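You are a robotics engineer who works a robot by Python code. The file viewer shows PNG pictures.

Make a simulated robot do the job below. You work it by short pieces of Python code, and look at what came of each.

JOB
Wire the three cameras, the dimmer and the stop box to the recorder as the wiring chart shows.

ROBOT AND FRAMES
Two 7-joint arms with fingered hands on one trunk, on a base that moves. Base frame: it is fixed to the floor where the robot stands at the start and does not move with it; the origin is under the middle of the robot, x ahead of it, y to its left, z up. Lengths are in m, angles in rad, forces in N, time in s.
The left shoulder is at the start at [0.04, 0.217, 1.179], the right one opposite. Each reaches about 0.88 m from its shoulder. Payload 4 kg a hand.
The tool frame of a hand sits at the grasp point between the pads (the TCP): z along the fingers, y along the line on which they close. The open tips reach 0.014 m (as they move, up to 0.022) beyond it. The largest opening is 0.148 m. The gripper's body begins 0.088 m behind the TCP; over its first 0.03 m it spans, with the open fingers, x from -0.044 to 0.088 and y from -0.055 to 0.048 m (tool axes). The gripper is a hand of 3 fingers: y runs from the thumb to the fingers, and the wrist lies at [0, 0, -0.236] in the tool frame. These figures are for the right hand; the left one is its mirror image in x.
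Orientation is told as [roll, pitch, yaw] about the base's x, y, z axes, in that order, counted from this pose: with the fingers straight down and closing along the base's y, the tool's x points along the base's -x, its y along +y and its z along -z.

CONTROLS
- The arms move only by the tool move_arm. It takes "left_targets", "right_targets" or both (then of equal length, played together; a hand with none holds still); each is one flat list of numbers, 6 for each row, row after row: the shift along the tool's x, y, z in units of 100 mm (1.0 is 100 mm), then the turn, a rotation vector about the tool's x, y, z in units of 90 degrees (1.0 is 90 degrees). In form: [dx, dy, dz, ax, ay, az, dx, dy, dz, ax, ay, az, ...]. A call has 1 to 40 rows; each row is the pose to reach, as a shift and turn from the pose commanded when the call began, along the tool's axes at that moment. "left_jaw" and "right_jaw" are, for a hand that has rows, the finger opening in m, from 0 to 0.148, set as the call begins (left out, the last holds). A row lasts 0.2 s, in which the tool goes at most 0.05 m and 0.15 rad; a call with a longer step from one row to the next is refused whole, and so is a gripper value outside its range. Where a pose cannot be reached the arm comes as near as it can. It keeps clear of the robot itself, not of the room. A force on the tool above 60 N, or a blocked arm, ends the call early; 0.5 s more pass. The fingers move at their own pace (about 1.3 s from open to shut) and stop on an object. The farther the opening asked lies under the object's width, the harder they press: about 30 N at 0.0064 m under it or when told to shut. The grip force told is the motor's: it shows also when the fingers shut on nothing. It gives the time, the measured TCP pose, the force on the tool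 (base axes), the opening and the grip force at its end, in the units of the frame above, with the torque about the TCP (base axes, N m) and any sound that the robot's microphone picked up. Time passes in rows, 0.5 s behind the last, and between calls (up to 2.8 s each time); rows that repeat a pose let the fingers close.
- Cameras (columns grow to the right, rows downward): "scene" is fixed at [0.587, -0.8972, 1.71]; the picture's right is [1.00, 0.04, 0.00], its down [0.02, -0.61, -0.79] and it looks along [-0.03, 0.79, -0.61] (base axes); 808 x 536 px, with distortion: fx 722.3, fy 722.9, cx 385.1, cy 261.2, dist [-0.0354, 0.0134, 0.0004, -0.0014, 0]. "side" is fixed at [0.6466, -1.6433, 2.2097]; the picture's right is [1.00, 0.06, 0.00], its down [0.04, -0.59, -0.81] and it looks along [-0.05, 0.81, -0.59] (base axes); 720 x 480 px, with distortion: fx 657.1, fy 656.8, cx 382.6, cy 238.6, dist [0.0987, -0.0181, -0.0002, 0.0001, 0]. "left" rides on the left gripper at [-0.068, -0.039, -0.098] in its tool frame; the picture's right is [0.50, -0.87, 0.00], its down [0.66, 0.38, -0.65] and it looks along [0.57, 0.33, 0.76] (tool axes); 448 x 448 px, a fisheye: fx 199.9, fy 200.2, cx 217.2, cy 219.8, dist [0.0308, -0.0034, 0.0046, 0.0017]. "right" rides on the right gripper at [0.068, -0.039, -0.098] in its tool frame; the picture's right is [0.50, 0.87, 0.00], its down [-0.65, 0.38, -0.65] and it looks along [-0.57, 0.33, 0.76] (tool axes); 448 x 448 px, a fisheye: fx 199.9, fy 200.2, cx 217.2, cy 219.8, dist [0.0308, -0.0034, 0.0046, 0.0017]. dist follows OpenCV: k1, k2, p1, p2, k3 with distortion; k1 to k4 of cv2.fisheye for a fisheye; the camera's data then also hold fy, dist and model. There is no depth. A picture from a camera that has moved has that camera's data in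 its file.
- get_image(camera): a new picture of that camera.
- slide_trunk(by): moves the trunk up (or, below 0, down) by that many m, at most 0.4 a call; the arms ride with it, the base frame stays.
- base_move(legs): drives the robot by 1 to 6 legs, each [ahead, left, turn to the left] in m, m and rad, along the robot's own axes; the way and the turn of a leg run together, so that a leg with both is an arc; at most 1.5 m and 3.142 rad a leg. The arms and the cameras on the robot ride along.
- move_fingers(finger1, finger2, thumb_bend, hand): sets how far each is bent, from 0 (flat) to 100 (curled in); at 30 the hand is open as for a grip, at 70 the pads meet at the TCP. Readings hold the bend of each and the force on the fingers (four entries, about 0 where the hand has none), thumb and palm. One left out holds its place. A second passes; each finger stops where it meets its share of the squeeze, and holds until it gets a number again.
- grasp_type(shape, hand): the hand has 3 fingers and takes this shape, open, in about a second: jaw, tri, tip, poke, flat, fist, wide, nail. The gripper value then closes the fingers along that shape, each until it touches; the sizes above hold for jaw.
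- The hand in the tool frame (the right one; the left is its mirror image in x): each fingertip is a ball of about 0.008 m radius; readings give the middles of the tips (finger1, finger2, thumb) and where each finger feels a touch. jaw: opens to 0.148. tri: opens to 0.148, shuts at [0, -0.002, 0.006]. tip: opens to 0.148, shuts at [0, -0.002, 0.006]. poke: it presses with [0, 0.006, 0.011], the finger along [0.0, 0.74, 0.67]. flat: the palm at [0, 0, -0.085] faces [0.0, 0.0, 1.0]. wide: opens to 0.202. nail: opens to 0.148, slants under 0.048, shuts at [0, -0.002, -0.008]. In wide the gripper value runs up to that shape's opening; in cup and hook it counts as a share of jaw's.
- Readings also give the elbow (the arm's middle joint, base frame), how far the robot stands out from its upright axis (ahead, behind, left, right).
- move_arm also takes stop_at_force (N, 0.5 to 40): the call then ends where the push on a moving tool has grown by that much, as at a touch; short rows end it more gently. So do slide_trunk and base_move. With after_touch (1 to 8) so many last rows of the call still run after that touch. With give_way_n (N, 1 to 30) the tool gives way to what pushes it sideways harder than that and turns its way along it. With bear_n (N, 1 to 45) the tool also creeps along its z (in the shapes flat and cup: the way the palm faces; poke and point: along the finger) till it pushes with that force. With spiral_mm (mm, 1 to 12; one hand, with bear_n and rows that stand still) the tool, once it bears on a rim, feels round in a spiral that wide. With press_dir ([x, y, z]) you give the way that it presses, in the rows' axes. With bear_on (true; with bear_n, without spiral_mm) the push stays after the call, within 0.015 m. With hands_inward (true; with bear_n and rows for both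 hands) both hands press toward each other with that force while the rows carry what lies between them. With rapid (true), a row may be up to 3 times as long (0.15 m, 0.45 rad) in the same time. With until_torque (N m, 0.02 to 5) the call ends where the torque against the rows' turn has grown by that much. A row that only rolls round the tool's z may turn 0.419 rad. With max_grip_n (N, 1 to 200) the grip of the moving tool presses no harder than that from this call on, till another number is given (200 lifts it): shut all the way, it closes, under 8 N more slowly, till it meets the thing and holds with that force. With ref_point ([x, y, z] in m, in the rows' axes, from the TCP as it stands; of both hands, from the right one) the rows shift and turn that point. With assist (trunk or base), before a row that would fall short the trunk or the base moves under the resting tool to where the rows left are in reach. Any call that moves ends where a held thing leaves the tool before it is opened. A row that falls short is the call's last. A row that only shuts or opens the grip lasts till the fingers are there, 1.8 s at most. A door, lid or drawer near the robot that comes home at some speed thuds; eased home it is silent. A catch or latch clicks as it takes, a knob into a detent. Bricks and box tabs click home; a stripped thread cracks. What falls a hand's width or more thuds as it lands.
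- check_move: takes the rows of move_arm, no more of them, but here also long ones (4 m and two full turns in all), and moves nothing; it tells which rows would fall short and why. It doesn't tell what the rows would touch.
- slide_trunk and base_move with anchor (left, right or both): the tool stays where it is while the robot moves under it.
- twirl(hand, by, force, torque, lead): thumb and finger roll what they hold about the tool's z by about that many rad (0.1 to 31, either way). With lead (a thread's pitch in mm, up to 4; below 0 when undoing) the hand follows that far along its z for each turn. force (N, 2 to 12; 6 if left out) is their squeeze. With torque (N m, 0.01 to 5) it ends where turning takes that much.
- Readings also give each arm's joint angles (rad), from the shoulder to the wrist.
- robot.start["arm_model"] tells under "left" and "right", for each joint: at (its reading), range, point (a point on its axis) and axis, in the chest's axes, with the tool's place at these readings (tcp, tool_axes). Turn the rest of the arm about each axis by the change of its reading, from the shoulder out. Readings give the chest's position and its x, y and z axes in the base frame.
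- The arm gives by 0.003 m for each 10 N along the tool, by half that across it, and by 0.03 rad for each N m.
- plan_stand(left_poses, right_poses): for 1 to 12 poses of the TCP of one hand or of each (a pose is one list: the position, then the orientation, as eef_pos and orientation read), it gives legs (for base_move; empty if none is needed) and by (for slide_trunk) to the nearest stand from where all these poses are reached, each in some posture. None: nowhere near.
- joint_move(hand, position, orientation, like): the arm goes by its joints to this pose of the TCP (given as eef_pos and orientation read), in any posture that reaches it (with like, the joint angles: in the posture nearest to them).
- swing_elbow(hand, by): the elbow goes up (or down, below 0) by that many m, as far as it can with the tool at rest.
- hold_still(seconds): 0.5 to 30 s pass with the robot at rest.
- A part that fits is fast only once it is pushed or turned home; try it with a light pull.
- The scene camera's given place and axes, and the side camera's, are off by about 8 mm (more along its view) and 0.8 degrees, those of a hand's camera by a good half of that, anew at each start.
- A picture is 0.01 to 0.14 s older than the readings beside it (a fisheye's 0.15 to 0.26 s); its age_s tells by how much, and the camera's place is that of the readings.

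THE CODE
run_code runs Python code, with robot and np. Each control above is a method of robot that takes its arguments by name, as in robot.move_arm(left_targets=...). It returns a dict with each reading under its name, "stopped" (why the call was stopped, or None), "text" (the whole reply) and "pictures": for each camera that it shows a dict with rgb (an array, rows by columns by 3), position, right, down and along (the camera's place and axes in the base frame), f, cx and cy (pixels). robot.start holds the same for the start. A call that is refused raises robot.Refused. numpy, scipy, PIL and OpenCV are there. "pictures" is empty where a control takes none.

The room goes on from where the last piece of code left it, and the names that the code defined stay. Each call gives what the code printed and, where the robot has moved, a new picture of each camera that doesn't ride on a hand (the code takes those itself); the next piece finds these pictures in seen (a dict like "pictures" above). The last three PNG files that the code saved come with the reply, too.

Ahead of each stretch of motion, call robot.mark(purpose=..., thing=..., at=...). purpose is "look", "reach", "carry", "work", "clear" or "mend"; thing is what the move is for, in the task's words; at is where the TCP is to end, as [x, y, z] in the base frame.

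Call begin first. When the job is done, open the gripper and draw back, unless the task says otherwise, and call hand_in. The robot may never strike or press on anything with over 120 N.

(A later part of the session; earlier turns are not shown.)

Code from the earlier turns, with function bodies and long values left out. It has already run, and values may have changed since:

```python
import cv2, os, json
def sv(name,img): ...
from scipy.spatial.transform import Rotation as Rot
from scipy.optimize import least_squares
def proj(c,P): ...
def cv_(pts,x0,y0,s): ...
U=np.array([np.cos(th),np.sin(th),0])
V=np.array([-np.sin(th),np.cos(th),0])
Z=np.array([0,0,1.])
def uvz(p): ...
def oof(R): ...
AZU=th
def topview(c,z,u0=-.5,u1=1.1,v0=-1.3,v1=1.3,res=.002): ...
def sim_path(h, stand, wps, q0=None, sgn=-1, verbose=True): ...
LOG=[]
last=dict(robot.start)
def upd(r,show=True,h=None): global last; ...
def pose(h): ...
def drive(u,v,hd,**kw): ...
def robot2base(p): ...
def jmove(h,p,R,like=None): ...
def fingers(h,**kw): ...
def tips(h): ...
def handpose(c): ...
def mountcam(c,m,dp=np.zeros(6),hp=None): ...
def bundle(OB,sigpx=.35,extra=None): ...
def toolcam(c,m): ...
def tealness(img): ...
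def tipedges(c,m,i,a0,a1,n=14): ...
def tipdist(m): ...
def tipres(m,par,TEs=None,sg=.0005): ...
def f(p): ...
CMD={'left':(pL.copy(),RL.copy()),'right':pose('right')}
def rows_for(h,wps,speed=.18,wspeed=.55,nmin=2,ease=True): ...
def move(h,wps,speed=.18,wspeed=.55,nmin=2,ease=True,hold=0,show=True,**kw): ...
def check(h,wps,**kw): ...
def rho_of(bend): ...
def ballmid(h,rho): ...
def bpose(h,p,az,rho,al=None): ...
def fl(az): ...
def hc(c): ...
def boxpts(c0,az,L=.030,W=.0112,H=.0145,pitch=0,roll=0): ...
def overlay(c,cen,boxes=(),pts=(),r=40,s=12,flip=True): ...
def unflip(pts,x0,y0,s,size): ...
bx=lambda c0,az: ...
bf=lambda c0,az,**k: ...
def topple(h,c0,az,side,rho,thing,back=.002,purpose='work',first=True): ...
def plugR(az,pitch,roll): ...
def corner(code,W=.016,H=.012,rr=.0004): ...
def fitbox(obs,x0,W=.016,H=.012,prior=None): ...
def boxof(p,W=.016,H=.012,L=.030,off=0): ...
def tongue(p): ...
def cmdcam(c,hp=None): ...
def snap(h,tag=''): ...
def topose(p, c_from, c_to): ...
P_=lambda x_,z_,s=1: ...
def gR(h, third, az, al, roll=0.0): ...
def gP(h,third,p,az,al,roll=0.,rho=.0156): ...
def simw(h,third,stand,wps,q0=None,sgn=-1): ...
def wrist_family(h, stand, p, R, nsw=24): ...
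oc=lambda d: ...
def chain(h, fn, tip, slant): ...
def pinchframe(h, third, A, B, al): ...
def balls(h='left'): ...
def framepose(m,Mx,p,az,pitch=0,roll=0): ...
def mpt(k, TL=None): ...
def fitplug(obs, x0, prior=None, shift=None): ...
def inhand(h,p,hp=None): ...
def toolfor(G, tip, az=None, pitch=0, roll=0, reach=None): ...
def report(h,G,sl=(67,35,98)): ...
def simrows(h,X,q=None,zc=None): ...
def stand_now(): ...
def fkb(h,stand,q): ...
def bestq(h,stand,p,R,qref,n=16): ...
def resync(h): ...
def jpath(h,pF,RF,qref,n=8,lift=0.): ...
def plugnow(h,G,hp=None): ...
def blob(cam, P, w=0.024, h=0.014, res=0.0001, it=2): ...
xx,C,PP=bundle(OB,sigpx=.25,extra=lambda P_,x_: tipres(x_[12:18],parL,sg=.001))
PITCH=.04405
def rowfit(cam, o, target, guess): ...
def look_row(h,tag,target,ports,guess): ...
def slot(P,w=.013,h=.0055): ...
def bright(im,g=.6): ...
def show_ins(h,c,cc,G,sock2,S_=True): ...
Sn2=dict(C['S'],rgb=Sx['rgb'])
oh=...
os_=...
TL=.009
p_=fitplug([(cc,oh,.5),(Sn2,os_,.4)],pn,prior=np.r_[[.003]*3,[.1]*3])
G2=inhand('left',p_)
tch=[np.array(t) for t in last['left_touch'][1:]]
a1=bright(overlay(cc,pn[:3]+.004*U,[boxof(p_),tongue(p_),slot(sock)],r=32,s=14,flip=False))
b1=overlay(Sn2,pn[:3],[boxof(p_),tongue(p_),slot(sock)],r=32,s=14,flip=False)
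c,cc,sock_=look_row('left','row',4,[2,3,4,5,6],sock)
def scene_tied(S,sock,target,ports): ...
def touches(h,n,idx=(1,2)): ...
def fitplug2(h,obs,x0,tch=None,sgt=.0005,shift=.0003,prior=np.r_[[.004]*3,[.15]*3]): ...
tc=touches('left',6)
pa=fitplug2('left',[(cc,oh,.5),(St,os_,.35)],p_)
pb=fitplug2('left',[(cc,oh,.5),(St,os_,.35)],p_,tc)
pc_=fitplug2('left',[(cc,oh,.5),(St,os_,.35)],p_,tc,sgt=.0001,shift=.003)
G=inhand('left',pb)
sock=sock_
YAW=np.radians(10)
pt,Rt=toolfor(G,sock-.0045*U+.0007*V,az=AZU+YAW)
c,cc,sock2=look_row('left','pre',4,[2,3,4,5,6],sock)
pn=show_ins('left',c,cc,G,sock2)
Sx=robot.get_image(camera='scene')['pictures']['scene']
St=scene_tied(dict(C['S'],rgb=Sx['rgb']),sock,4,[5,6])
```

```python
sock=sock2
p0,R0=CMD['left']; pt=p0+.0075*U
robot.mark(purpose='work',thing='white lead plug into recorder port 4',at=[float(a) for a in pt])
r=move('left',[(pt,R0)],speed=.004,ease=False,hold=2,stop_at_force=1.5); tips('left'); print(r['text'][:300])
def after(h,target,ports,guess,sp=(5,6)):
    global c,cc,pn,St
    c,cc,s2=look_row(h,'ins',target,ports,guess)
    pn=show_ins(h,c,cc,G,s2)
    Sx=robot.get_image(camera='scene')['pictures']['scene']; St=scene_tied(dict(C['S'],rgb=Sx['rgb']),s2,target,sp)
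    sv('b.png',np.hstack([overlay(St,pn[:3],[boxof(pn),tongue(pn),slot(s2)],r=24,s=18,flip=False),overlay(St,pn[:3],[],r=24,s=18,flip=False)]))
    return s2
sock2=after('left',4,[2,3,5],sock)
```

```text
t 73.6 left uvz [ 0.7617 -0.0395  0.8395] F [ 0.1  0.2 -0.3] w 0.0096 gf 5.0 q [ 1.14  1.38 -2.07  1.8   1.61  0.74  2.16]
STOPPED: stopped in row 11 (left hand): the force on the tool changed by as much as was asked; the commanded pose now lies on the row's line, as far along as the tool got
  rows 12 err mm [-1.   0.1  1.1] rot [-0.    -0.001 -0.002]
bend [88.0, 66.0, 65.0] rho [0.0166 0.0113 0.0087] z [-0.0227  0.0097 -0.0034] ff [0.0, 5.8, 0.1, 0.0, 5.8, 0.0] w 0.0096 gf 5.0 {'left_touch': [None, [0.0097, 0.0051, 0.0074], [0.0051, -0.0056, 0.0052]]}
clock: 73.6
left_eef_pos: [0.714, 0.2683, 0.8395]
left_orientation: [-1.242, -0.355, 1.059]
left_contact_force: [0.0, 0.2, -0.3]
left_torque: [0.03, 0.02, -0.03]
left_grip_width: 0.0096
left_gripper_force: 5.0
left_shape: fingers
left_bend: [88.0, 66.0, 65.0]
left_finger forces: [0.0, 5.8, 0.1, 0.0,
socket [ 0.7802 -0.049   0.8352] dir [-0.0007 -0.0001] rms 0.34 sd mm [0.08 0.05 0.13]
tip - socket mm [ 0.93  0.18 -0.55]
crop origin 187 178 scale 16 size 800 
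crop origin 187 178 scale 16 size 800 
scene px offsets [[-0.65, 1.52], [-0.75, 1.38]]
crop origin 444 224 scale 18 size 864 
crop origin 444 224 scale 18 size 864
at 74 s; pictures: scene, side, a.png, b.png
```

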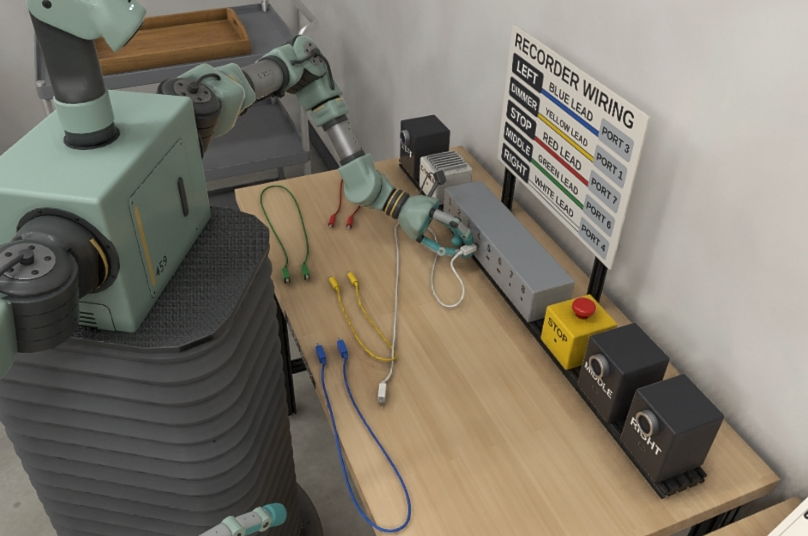

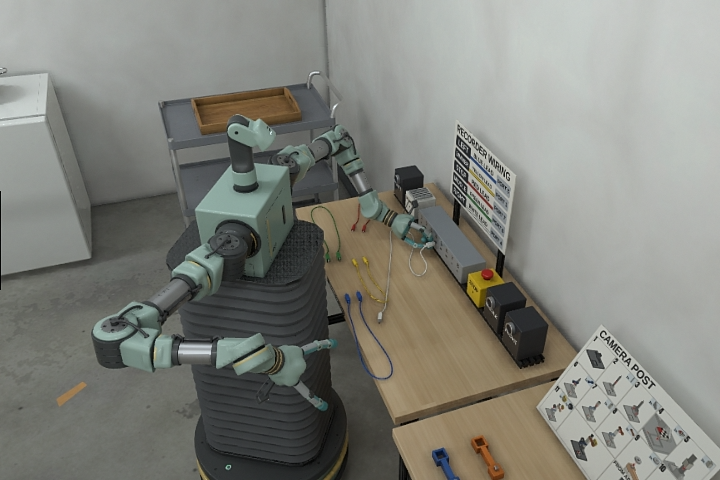

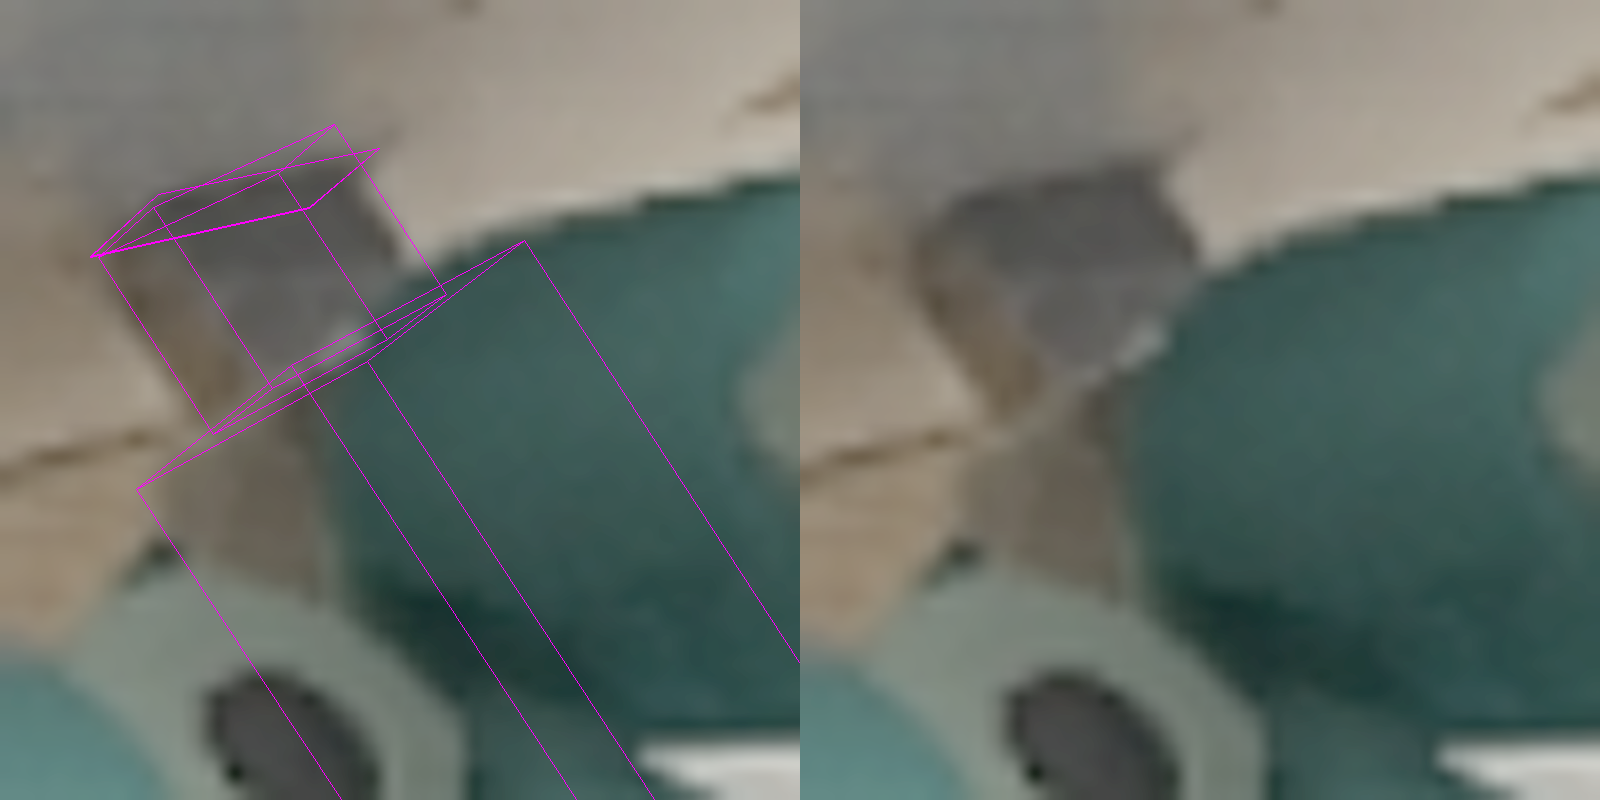

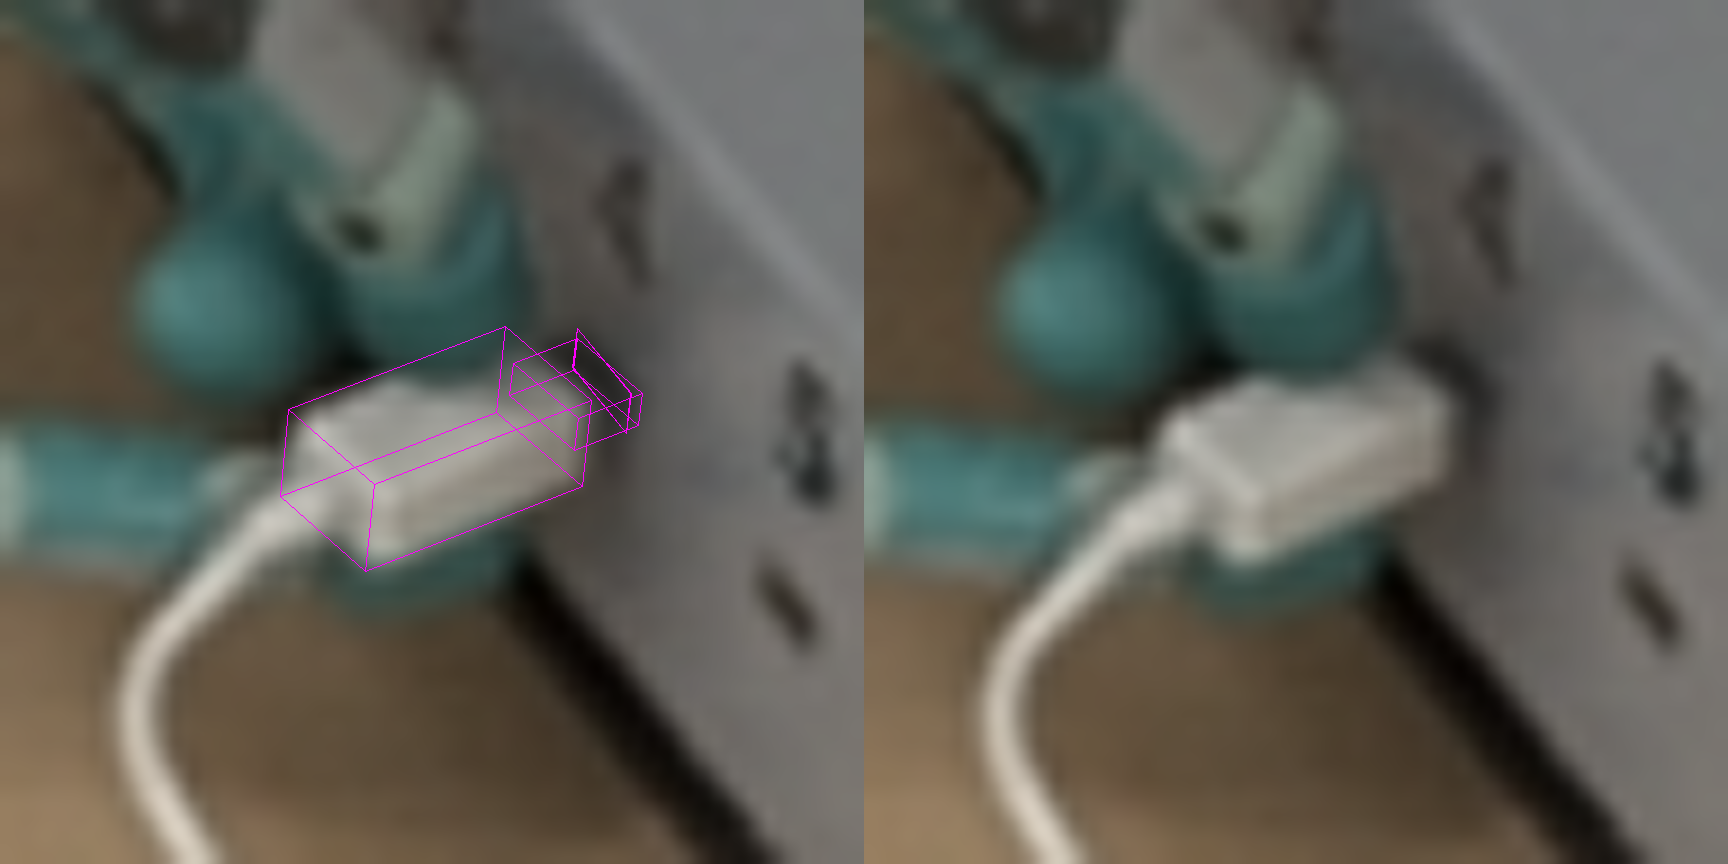

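```python
CMD['left']=(p0+.00508*U,R0)
def tipof(h,G,reach=None):
    pn=plugnow(h,G); return pn[:3]+plugR(*pn[3:])[:,0]*(reach or .015+TL)
def along(h,wp,guess_fn=None,**kw):
    # straight move; after a force stop the commanded pose is put back on the line
    p0,R0=CMD[h]; r=move(h,[wp],ease=False,**kw)
    if r['stopped']:
        d=wp[0]-p0; s=np.clip((pose(h)[0]-p0)@d/(d@d),0,1)
        CMD[h]=(p0+s*d,Rot.from_rotvec(s*Rot.from_matrix(wp[1]@R0.T).as_rotvec()).as_matrix()@R0); print('got',round(s,2))
    return r
print(uvz(tipof('left',G)-sock)*1000)
pt,Rt=toolfor(G,sock+.004*U+.0003*V,az=AZU+np.radians(6))
r=along('left',(pt,Rt),speed=.004,wspeed=.07,hold=3,stop_at_force=2.5); tips('left')
sock2=after('left',4,[2,3,5],sock)
```

```text
[0.9294 0.6174 0.1341]
t 74.8 left uvz [ 0.761  -0.0407  0.8378] F [ 0.3 -0.3  0.8] w 0.0096 gf 5.7 q [ 1.14  1.38 -2.07  1.77  1.53  0.71  2.25]
STOPPED: stopped in row 4 (left hand): the force on the tool changed by as much as was asked; the commanded pose now lies on the row's line, as far along as the tool got
  rows 8 err mm [-3.  -2.2 -0.5] rot [ 0.    -0.     0.032]
got 0.11
bend [88.0, 67.0, 65.0] rho [0.0166 0.0117 0.0087] z [-0.0227  0.0091 -0.0034] ff [0.1, 5.6, 0.0, 0.0, 5.7, 0.1] w 0.0096 gf 5.7 {'left_touch': [None, [0.0089, 0.0051, 0.008], [0.0039, -0.005, 0.0046]]}
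socket [ 0.7785 -0.0487  0.835 ] dir [-0.0252  0.0005] rms 2.33 sd mm [0.08 0.05 0.13]
tip - socket mm [ 1.53 -0.18 -1.45]
crop origin 187 178 scale 16 size 800 
crop origin 187 178 scale 16 size 800 
scene px offsets [[0.19, 1.33], [0.14, 1.2]]
crop origin 444 225 scale 18 size 864 
crop origin 444 225 scale 18 size 864
at 75 s; pictures: scene, side, a.png, b.png
```

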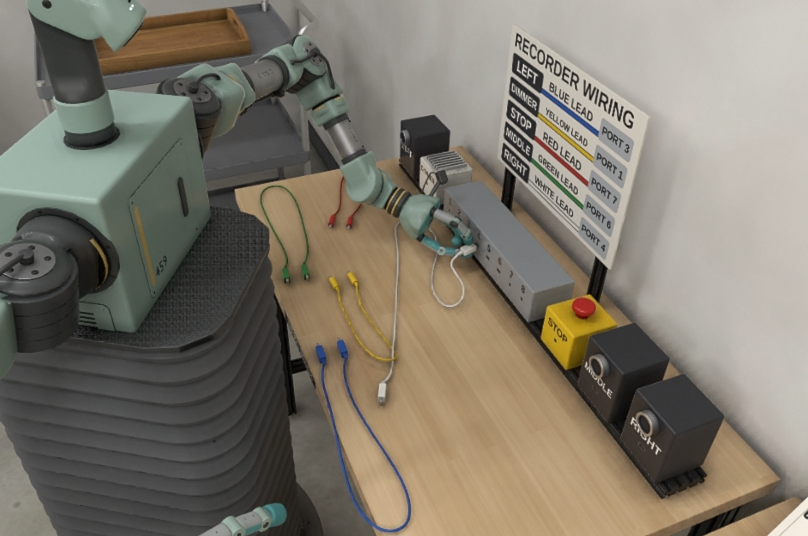

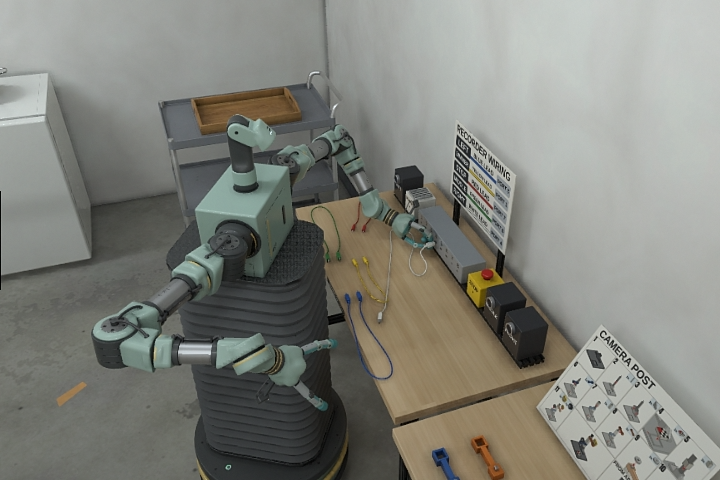

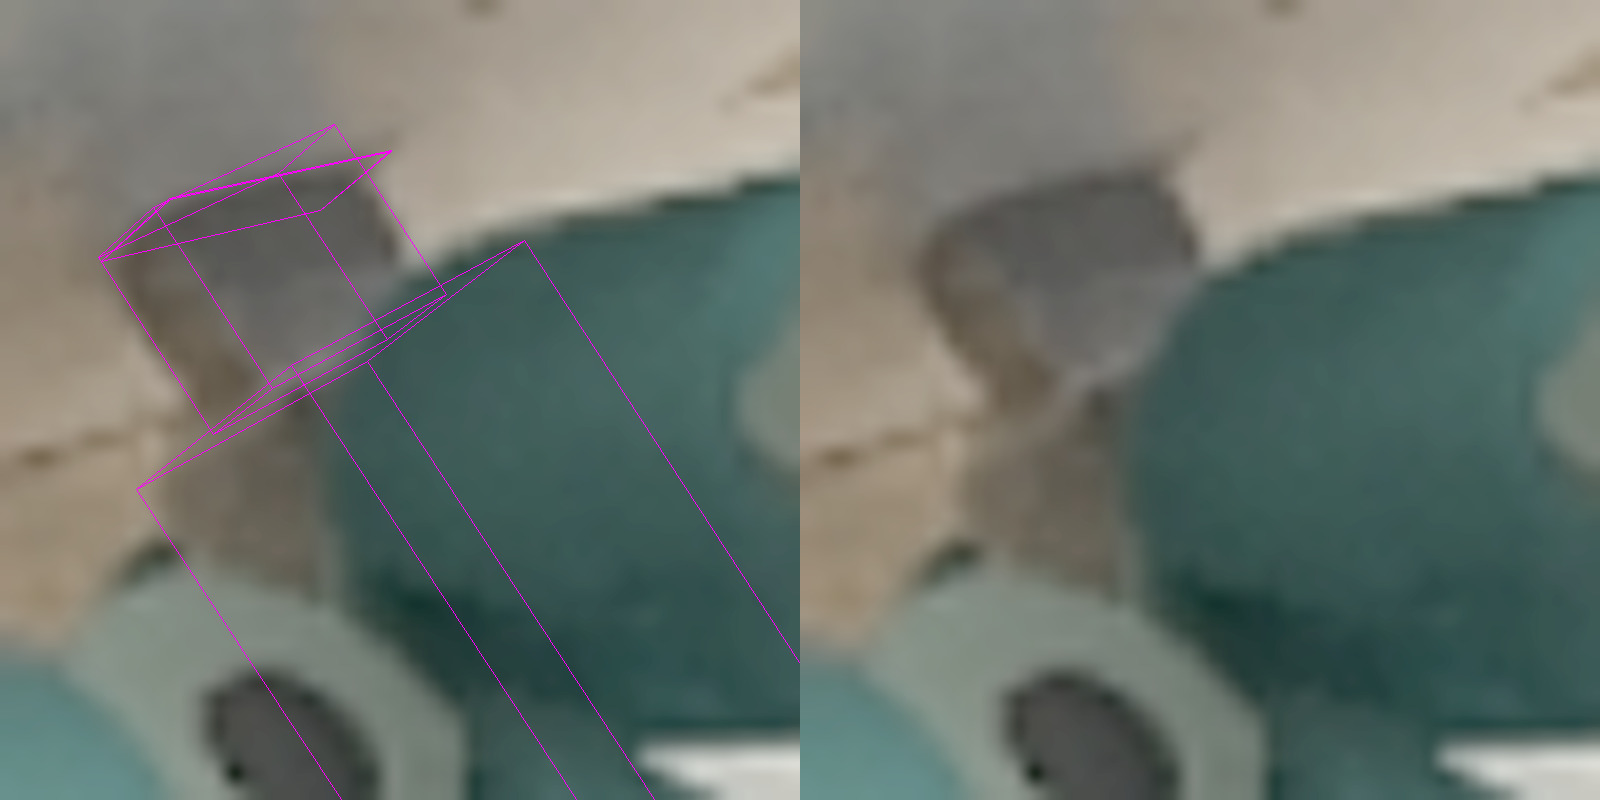

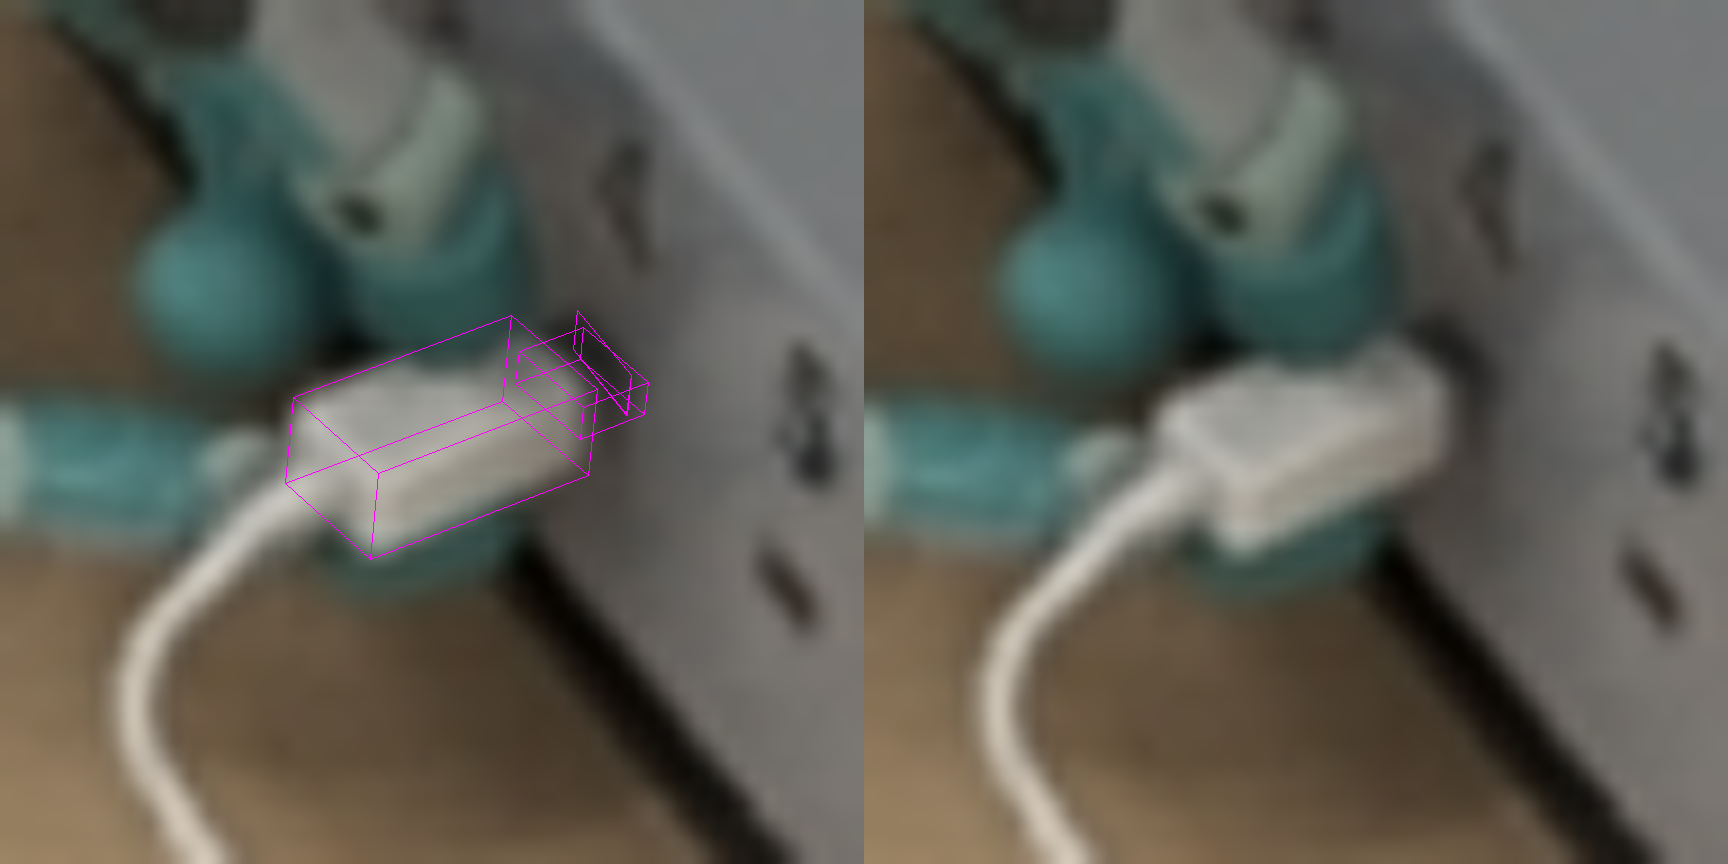

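```python
def relocate(h,c,sock,target,ports,setcmd=True,sgr=.03):
    # hand pose from the sockets seen in its camera; the turn about the row stays as commanded
    p0,R0=CMD[h]; cam=cmdcam(c,(p0,R0))
    for it in range(2):
        o=np.array([blob(cam,sock-(k-target)*PITCH*V,it=3)[0] for k in ports]); P=np.array([sock-(k-target)*PITCH*V for k in ports])
        def hp(x):
            Q=Rot.from_rotvec(x[3]*Z+x[4]*U).as_matrix(); return sock+Q@(p0-sock)+x[:3],Q@R0
        so=least_squares(lambda x:np.r_[((proj(cmdcam(c,hp(x)),P)-o)/.12).ravel(),x[3]/sgr,x[4]/.004],np.zeros(5),x_scale=1e-3)
        cam=cmdcam(c,hp(so.x))
    sd=np.sqrt(np.diag(np.linalg.inv(so.jac.T@so.jac)))
    print('shift mm',(uvz(so.x[:3])*1000).round(2),'yaw,roll deg',np.degrees(so.x[3:]).round(2),'rms %.2f'%np.sqrt(np.mean(so.fun**2)),'sd',(sd[:3]*1000).round(2))
    if setcmd: CMD[h]=hp(so.x); c['cmd']=CMD[h]
    return cam
cc=relocate('left',c,sock,4,[2,3,5,6])
pn=plugnow('left',G); print('tip',uvz(tipof('left',G)-sock)*1000,np.degrees(pn[3:]-[AZU,0,0]))
sv('a.png',np.hstack([bright(overlay(cc,pn[:3]+.02*U,[boxof(pn),tongue(pn),slot(sock)],r=18,s=24,flip=False)),bright(overlay(cc,pn[:3]+.02*U,[],r=18,s=24,flip=False))]))
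sv('b.png',cv2.resize(c['rgb'],None,fx=2,fy=2,interpolation=cv2.INTER_CUBIC))
```

```text
shift mm [ 0.2  -0.76 -1.68] yaw,roll deg [-1.54 -0.07] rms 0.58 sd [0.07 0.05 0.13]
tip [ 1.4806 -0.2106 -1.556 ] [ 8.0315 -0.0103 -0.0664]
crop origin 188 175 scale 24 size 864 
crop origin 188 175 scale 24 size 864
at 75 s; pictures: a.png, b.png
```

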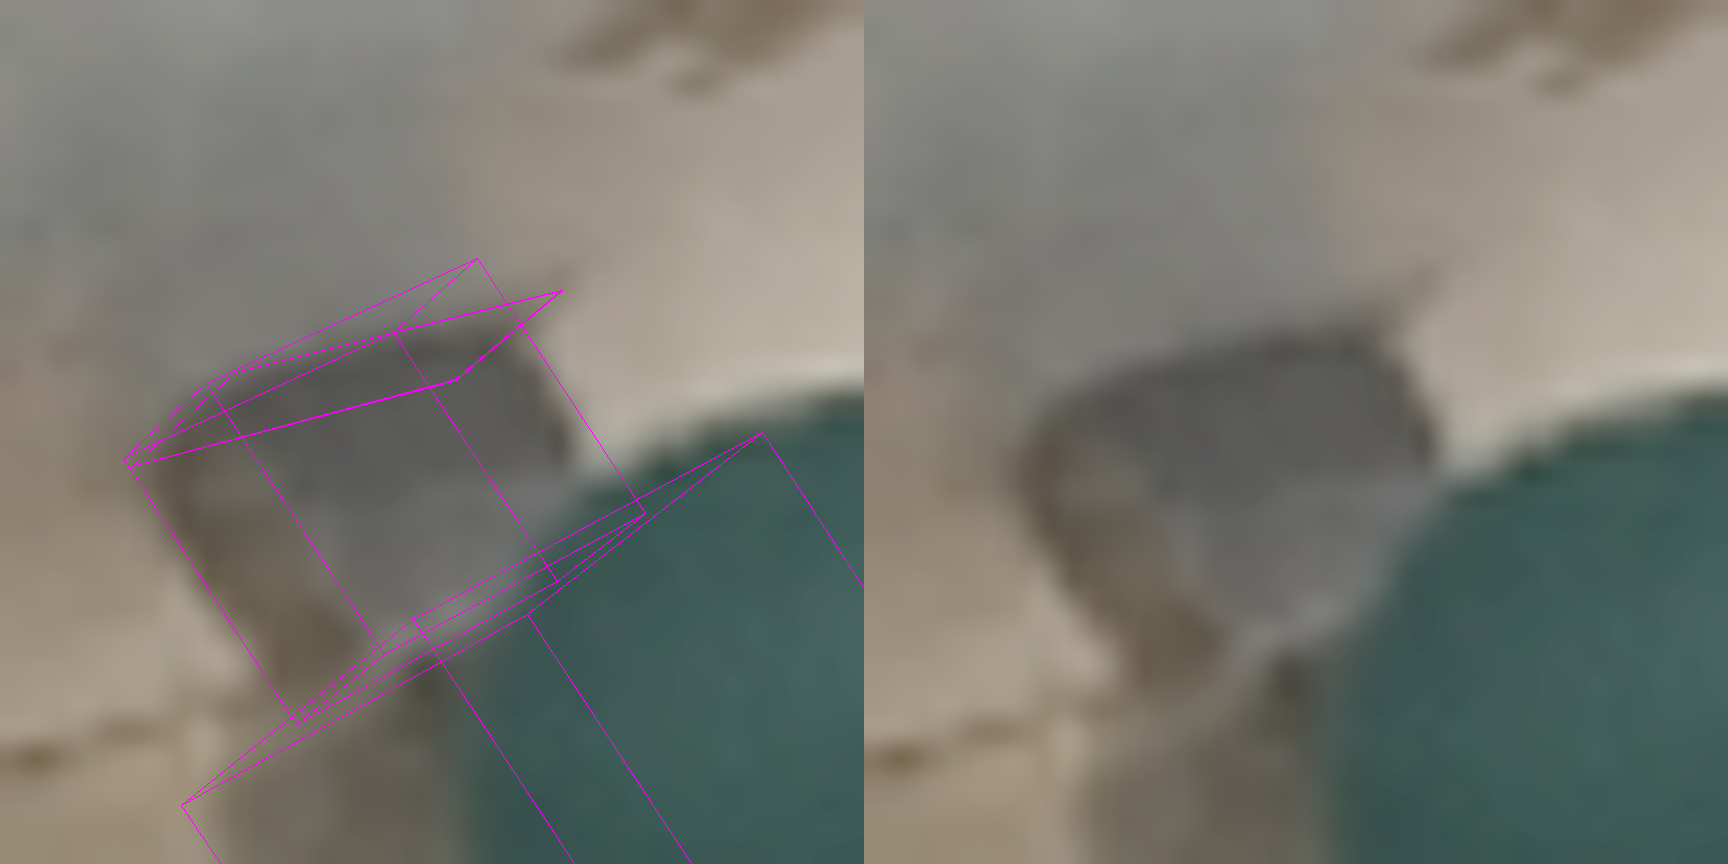

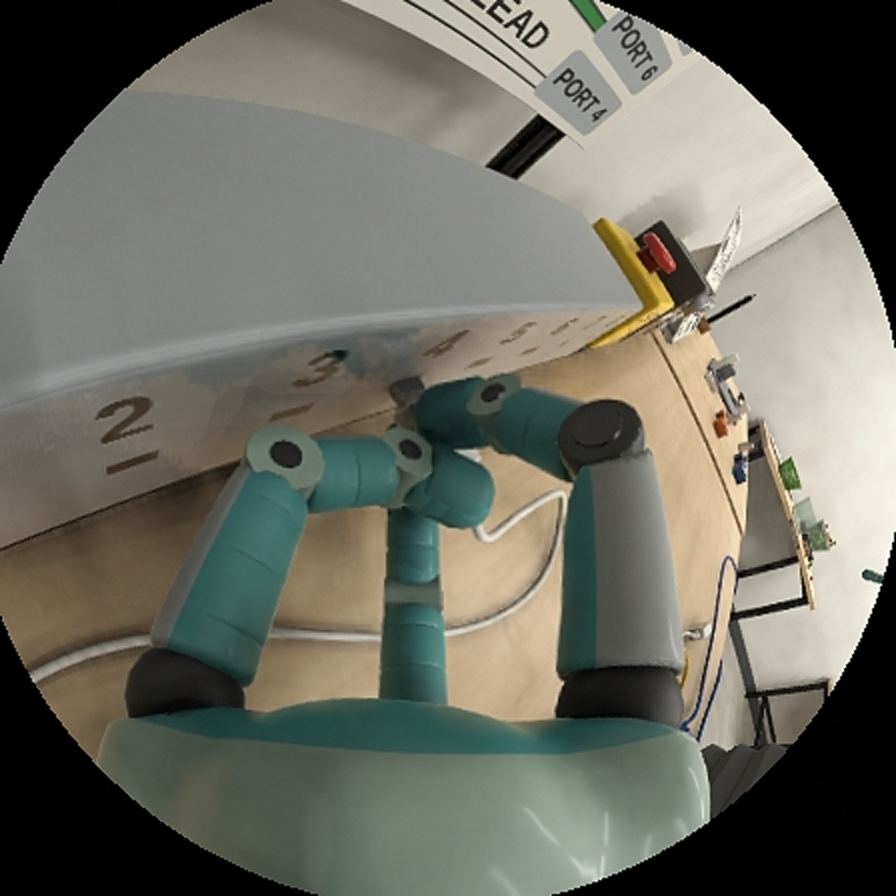

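```python
p0,R0=CMD['left']; CMD['left']=(p0+.0016*Z+.0008*V,R0); p0,R0=CMD['left']
r=move('left',[(p0+.0003*U-.0006*V,R0),(p0+.0016*U-.0008*V,R0)],speed=.003,ease=False,hold=5); tips('left'); print(uvz(last['left_torque']))
def view(h,cen=None,r=18,s=24):
    global c,cc,pn,St
    c=snap(h,'v'); cc=cmdcam(c); pn=plugnow(h,G); print('tip cmd',(uvz(tipof(h,G)-sock)*1000).round(1),np.degrees(pn[3:]-[AZU,0,0]).round(1))
    Sx=robot.get_image(camera='scene')['pictures']['scene']; St=dict(St,rgb=Sx['rgb'])
    sv('a.png',np.hstack([bright(overlay(cc,pn[:3]+.016*U,[],r=r,s=s,flip=False)),overlay(St,sock-.02*U,[],r=r,s=s,flip=False)]))
view('left',r=24,s=18)
```

```text
t 76.7 left uvz [ 0.7614 -0.0399  0.8388] F [-1.8 -0.2 -2. ] w 0.0095 gf 5.6 q [ 1.14  1.38 -2.07  1.76  1.51  0.7   2.27]
  rows 9 err mm [-1.3 -0.2  0.5] rot [ 0.003  0.002 -0.012]
bend [88.0, 66.0, 65.0] rho [0.0166 0.0117 0.0087] z [-0.0227  0.0091 -0.0034] ff [0.0, 6.1, 0.0, 0.0, 5.4, 0.1] w 0.0095 gf 5.6 {'left_touch': [None, [0.0083, 0.0048, 0.0085], [0.0038, -0.0047, 0.0044]]}
[ 0.02    0.0458 -0.05  ]
tip cmd [ 3.1 -0.2  0. ] [ 8.  -0.  -0.1]
crop origin 185 174 scale 18 size 864 
crop origin 444 224 scale 18 size 864
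at 77 s; pictures: scene, side, a.png
```

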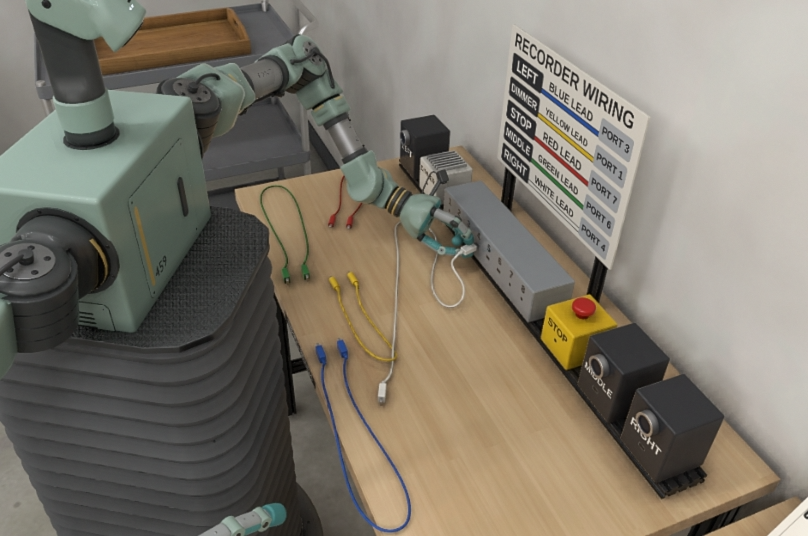

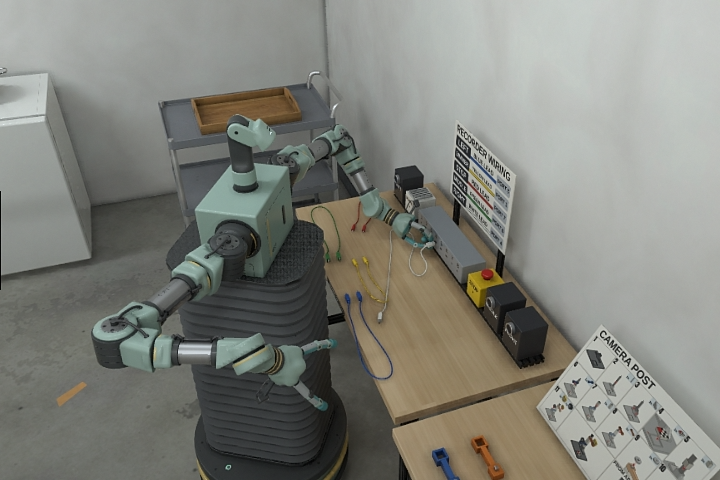

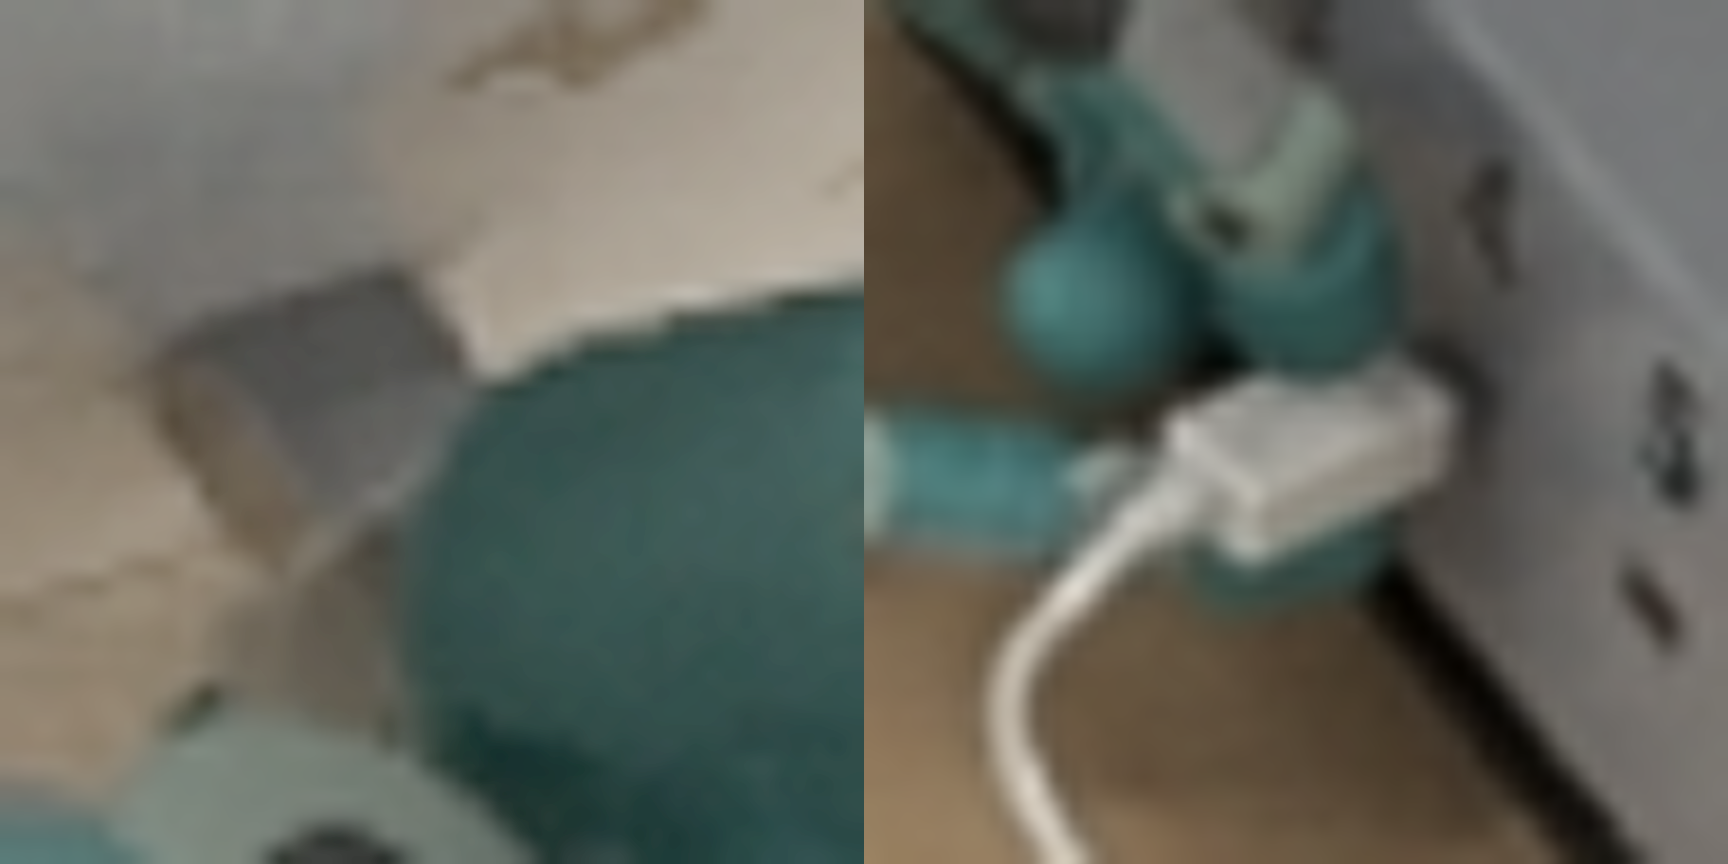

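```python
p0,R0=CMD['left']
r=move('left',[(p0+.0002*U-.0008*Z-.0002*V,R0),(p0+.001*U-.001*Z-.0002*V,R0)],speed=.003,ease=False,hold=5); tips('left'); print(uvz(last['left_torque']))
view('left',r=24,s=18)
```

```text
t 78.4 left uvz [ 0.7623 -0.0418  0.836 ] F [-1.6 -0.3 -0.3] w 0.0095 gf 4.6 q [ 1.14  1.38 -2.07  1.75  1.51  0.7   2.28]
  rows 8 err mm [-1.4 -1.9 -1.3] rot [ 0.003  0.002 -0.012]
bend [88.0, 67.0, 65.0] rho [0.0166 0.012  0.0092] z [-0.0227  0.0081 -0.0045] ff [0.0, 5.3, 0.1, 0.0, 5.1, 0.0] w 0.0095 gf 4.6 {'left_touch': [None, [0.0095, 0.0043, 0.0082], [0.0043, -0.006, 0.0047]]}
[-0.0195  0.0303 -0.03  ]
tip cmd [ 4.1 -0.4 -1. ] [ 8.  -0.  -0.1]
crop origin 185 174 scale 18 size 864 
crop origin 444 224 scale 18 size 864
at 78 s; pictures: scene, side, a.png
```

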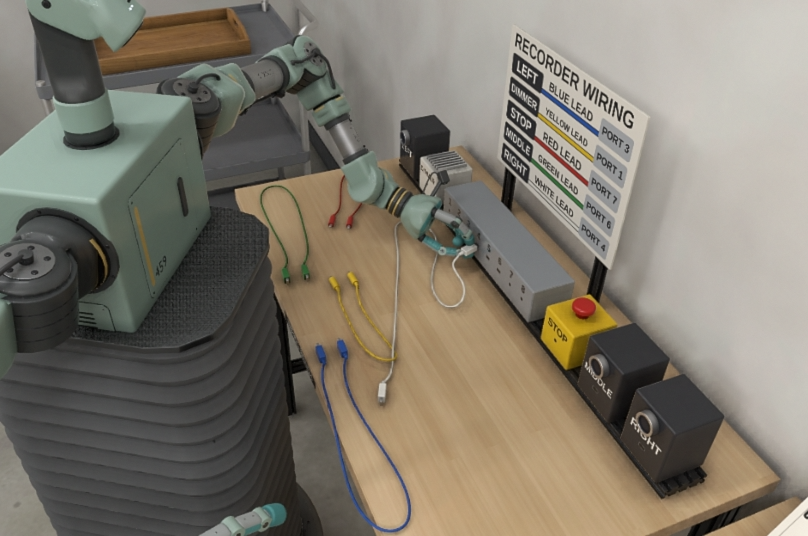

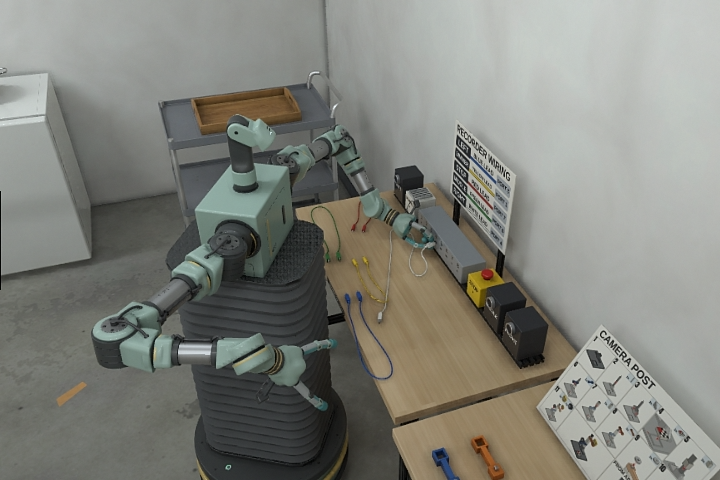

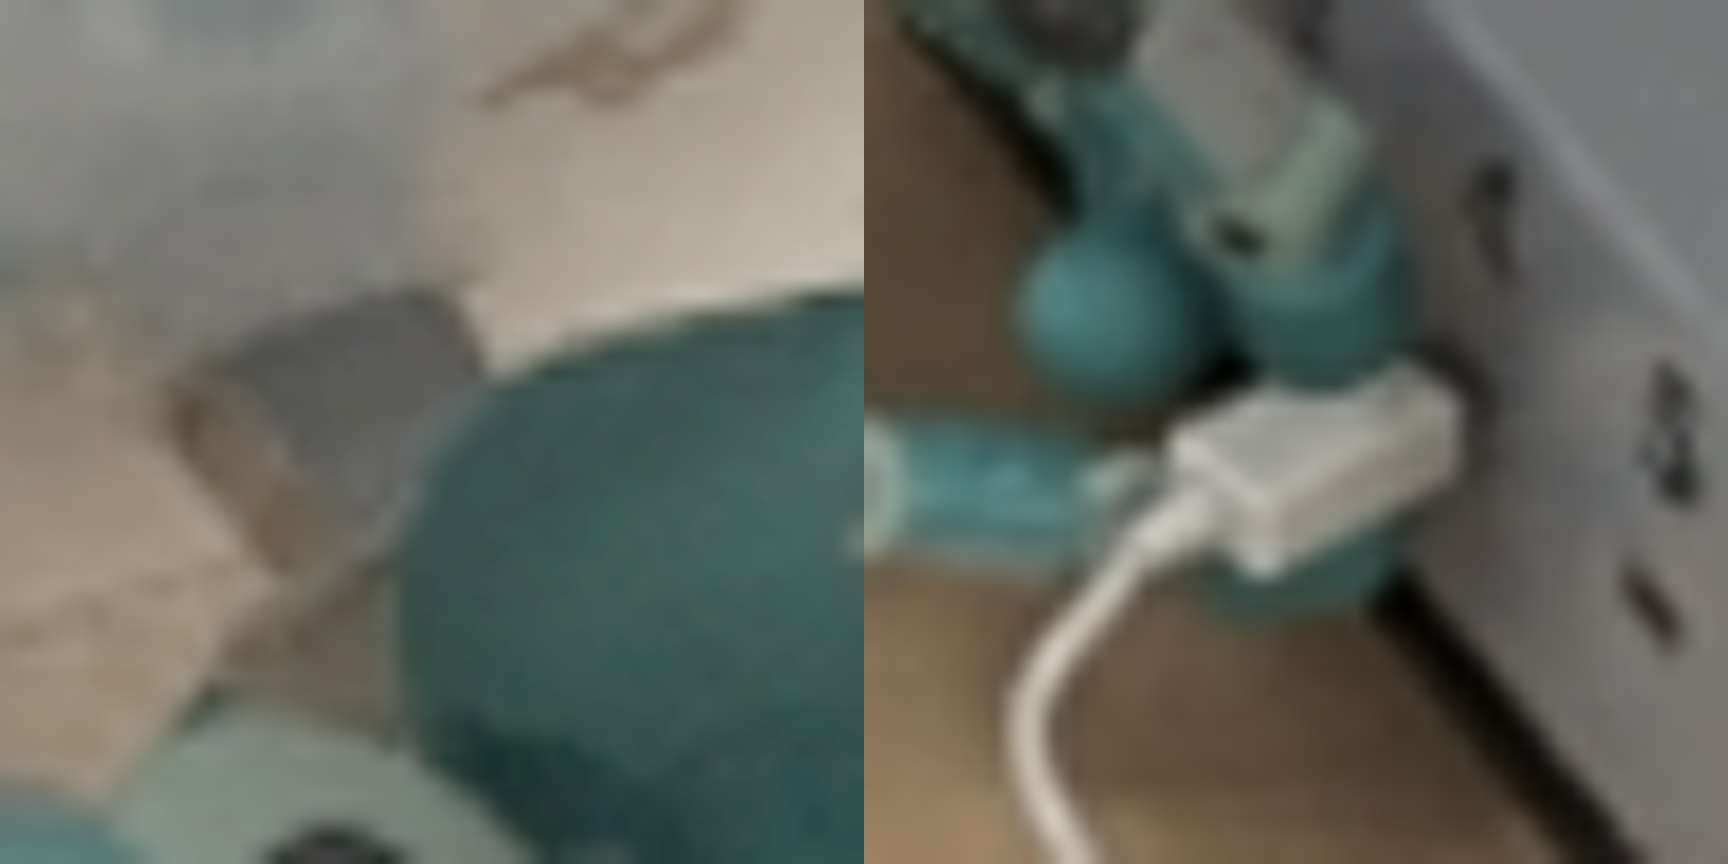

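```python
oh=cv_({'fLb':(222,640),'fLt':(385,560)},185,174,18)
os_=cv_({'rLt':(1170-864,448),'rRt':(1255-864,505),'rRb':(1268-864,580),'fRt':(1462-864,405),'fRb':(1455-864,475),'fLt':(1400-864,362)},444,224,18)
St=scene_tied(dict(C['S'],rgb=St['rgb']),sock,4,[5,6])
pn=plugnow('left',G)
p_=fitplug2('left',[(St,os_,.35)],pn,prior=np.r_[[.002,.001,.0007],[.15,.05,.05]])
sv('a.png',np.hstack([overlay(St,sock-.02*U,[boxof(p_),tongue(p_),slot(sock)],r=20,s=22,flip=False),overlay(St,sock-.02*U,[],r=20,s=22,flip=False)]))
```

```text
scene px offsets [[-0.04, 0.48], [-0.1, 0.35]]
centre [ 0.7581 -0.0548  0.8312] tip [ 0.7816 -0.0502  0.8325] az 11.0 pitch 3.2 roll -3.8 rms 1.50 sd [0.3 0.7 0.5] [1.4 1.4 2. ] shift []
crop origin 448 227 scale 22 size 880 
crop origin 448 227 scale 22 size 880
at 78 s; pictures: a.png
```

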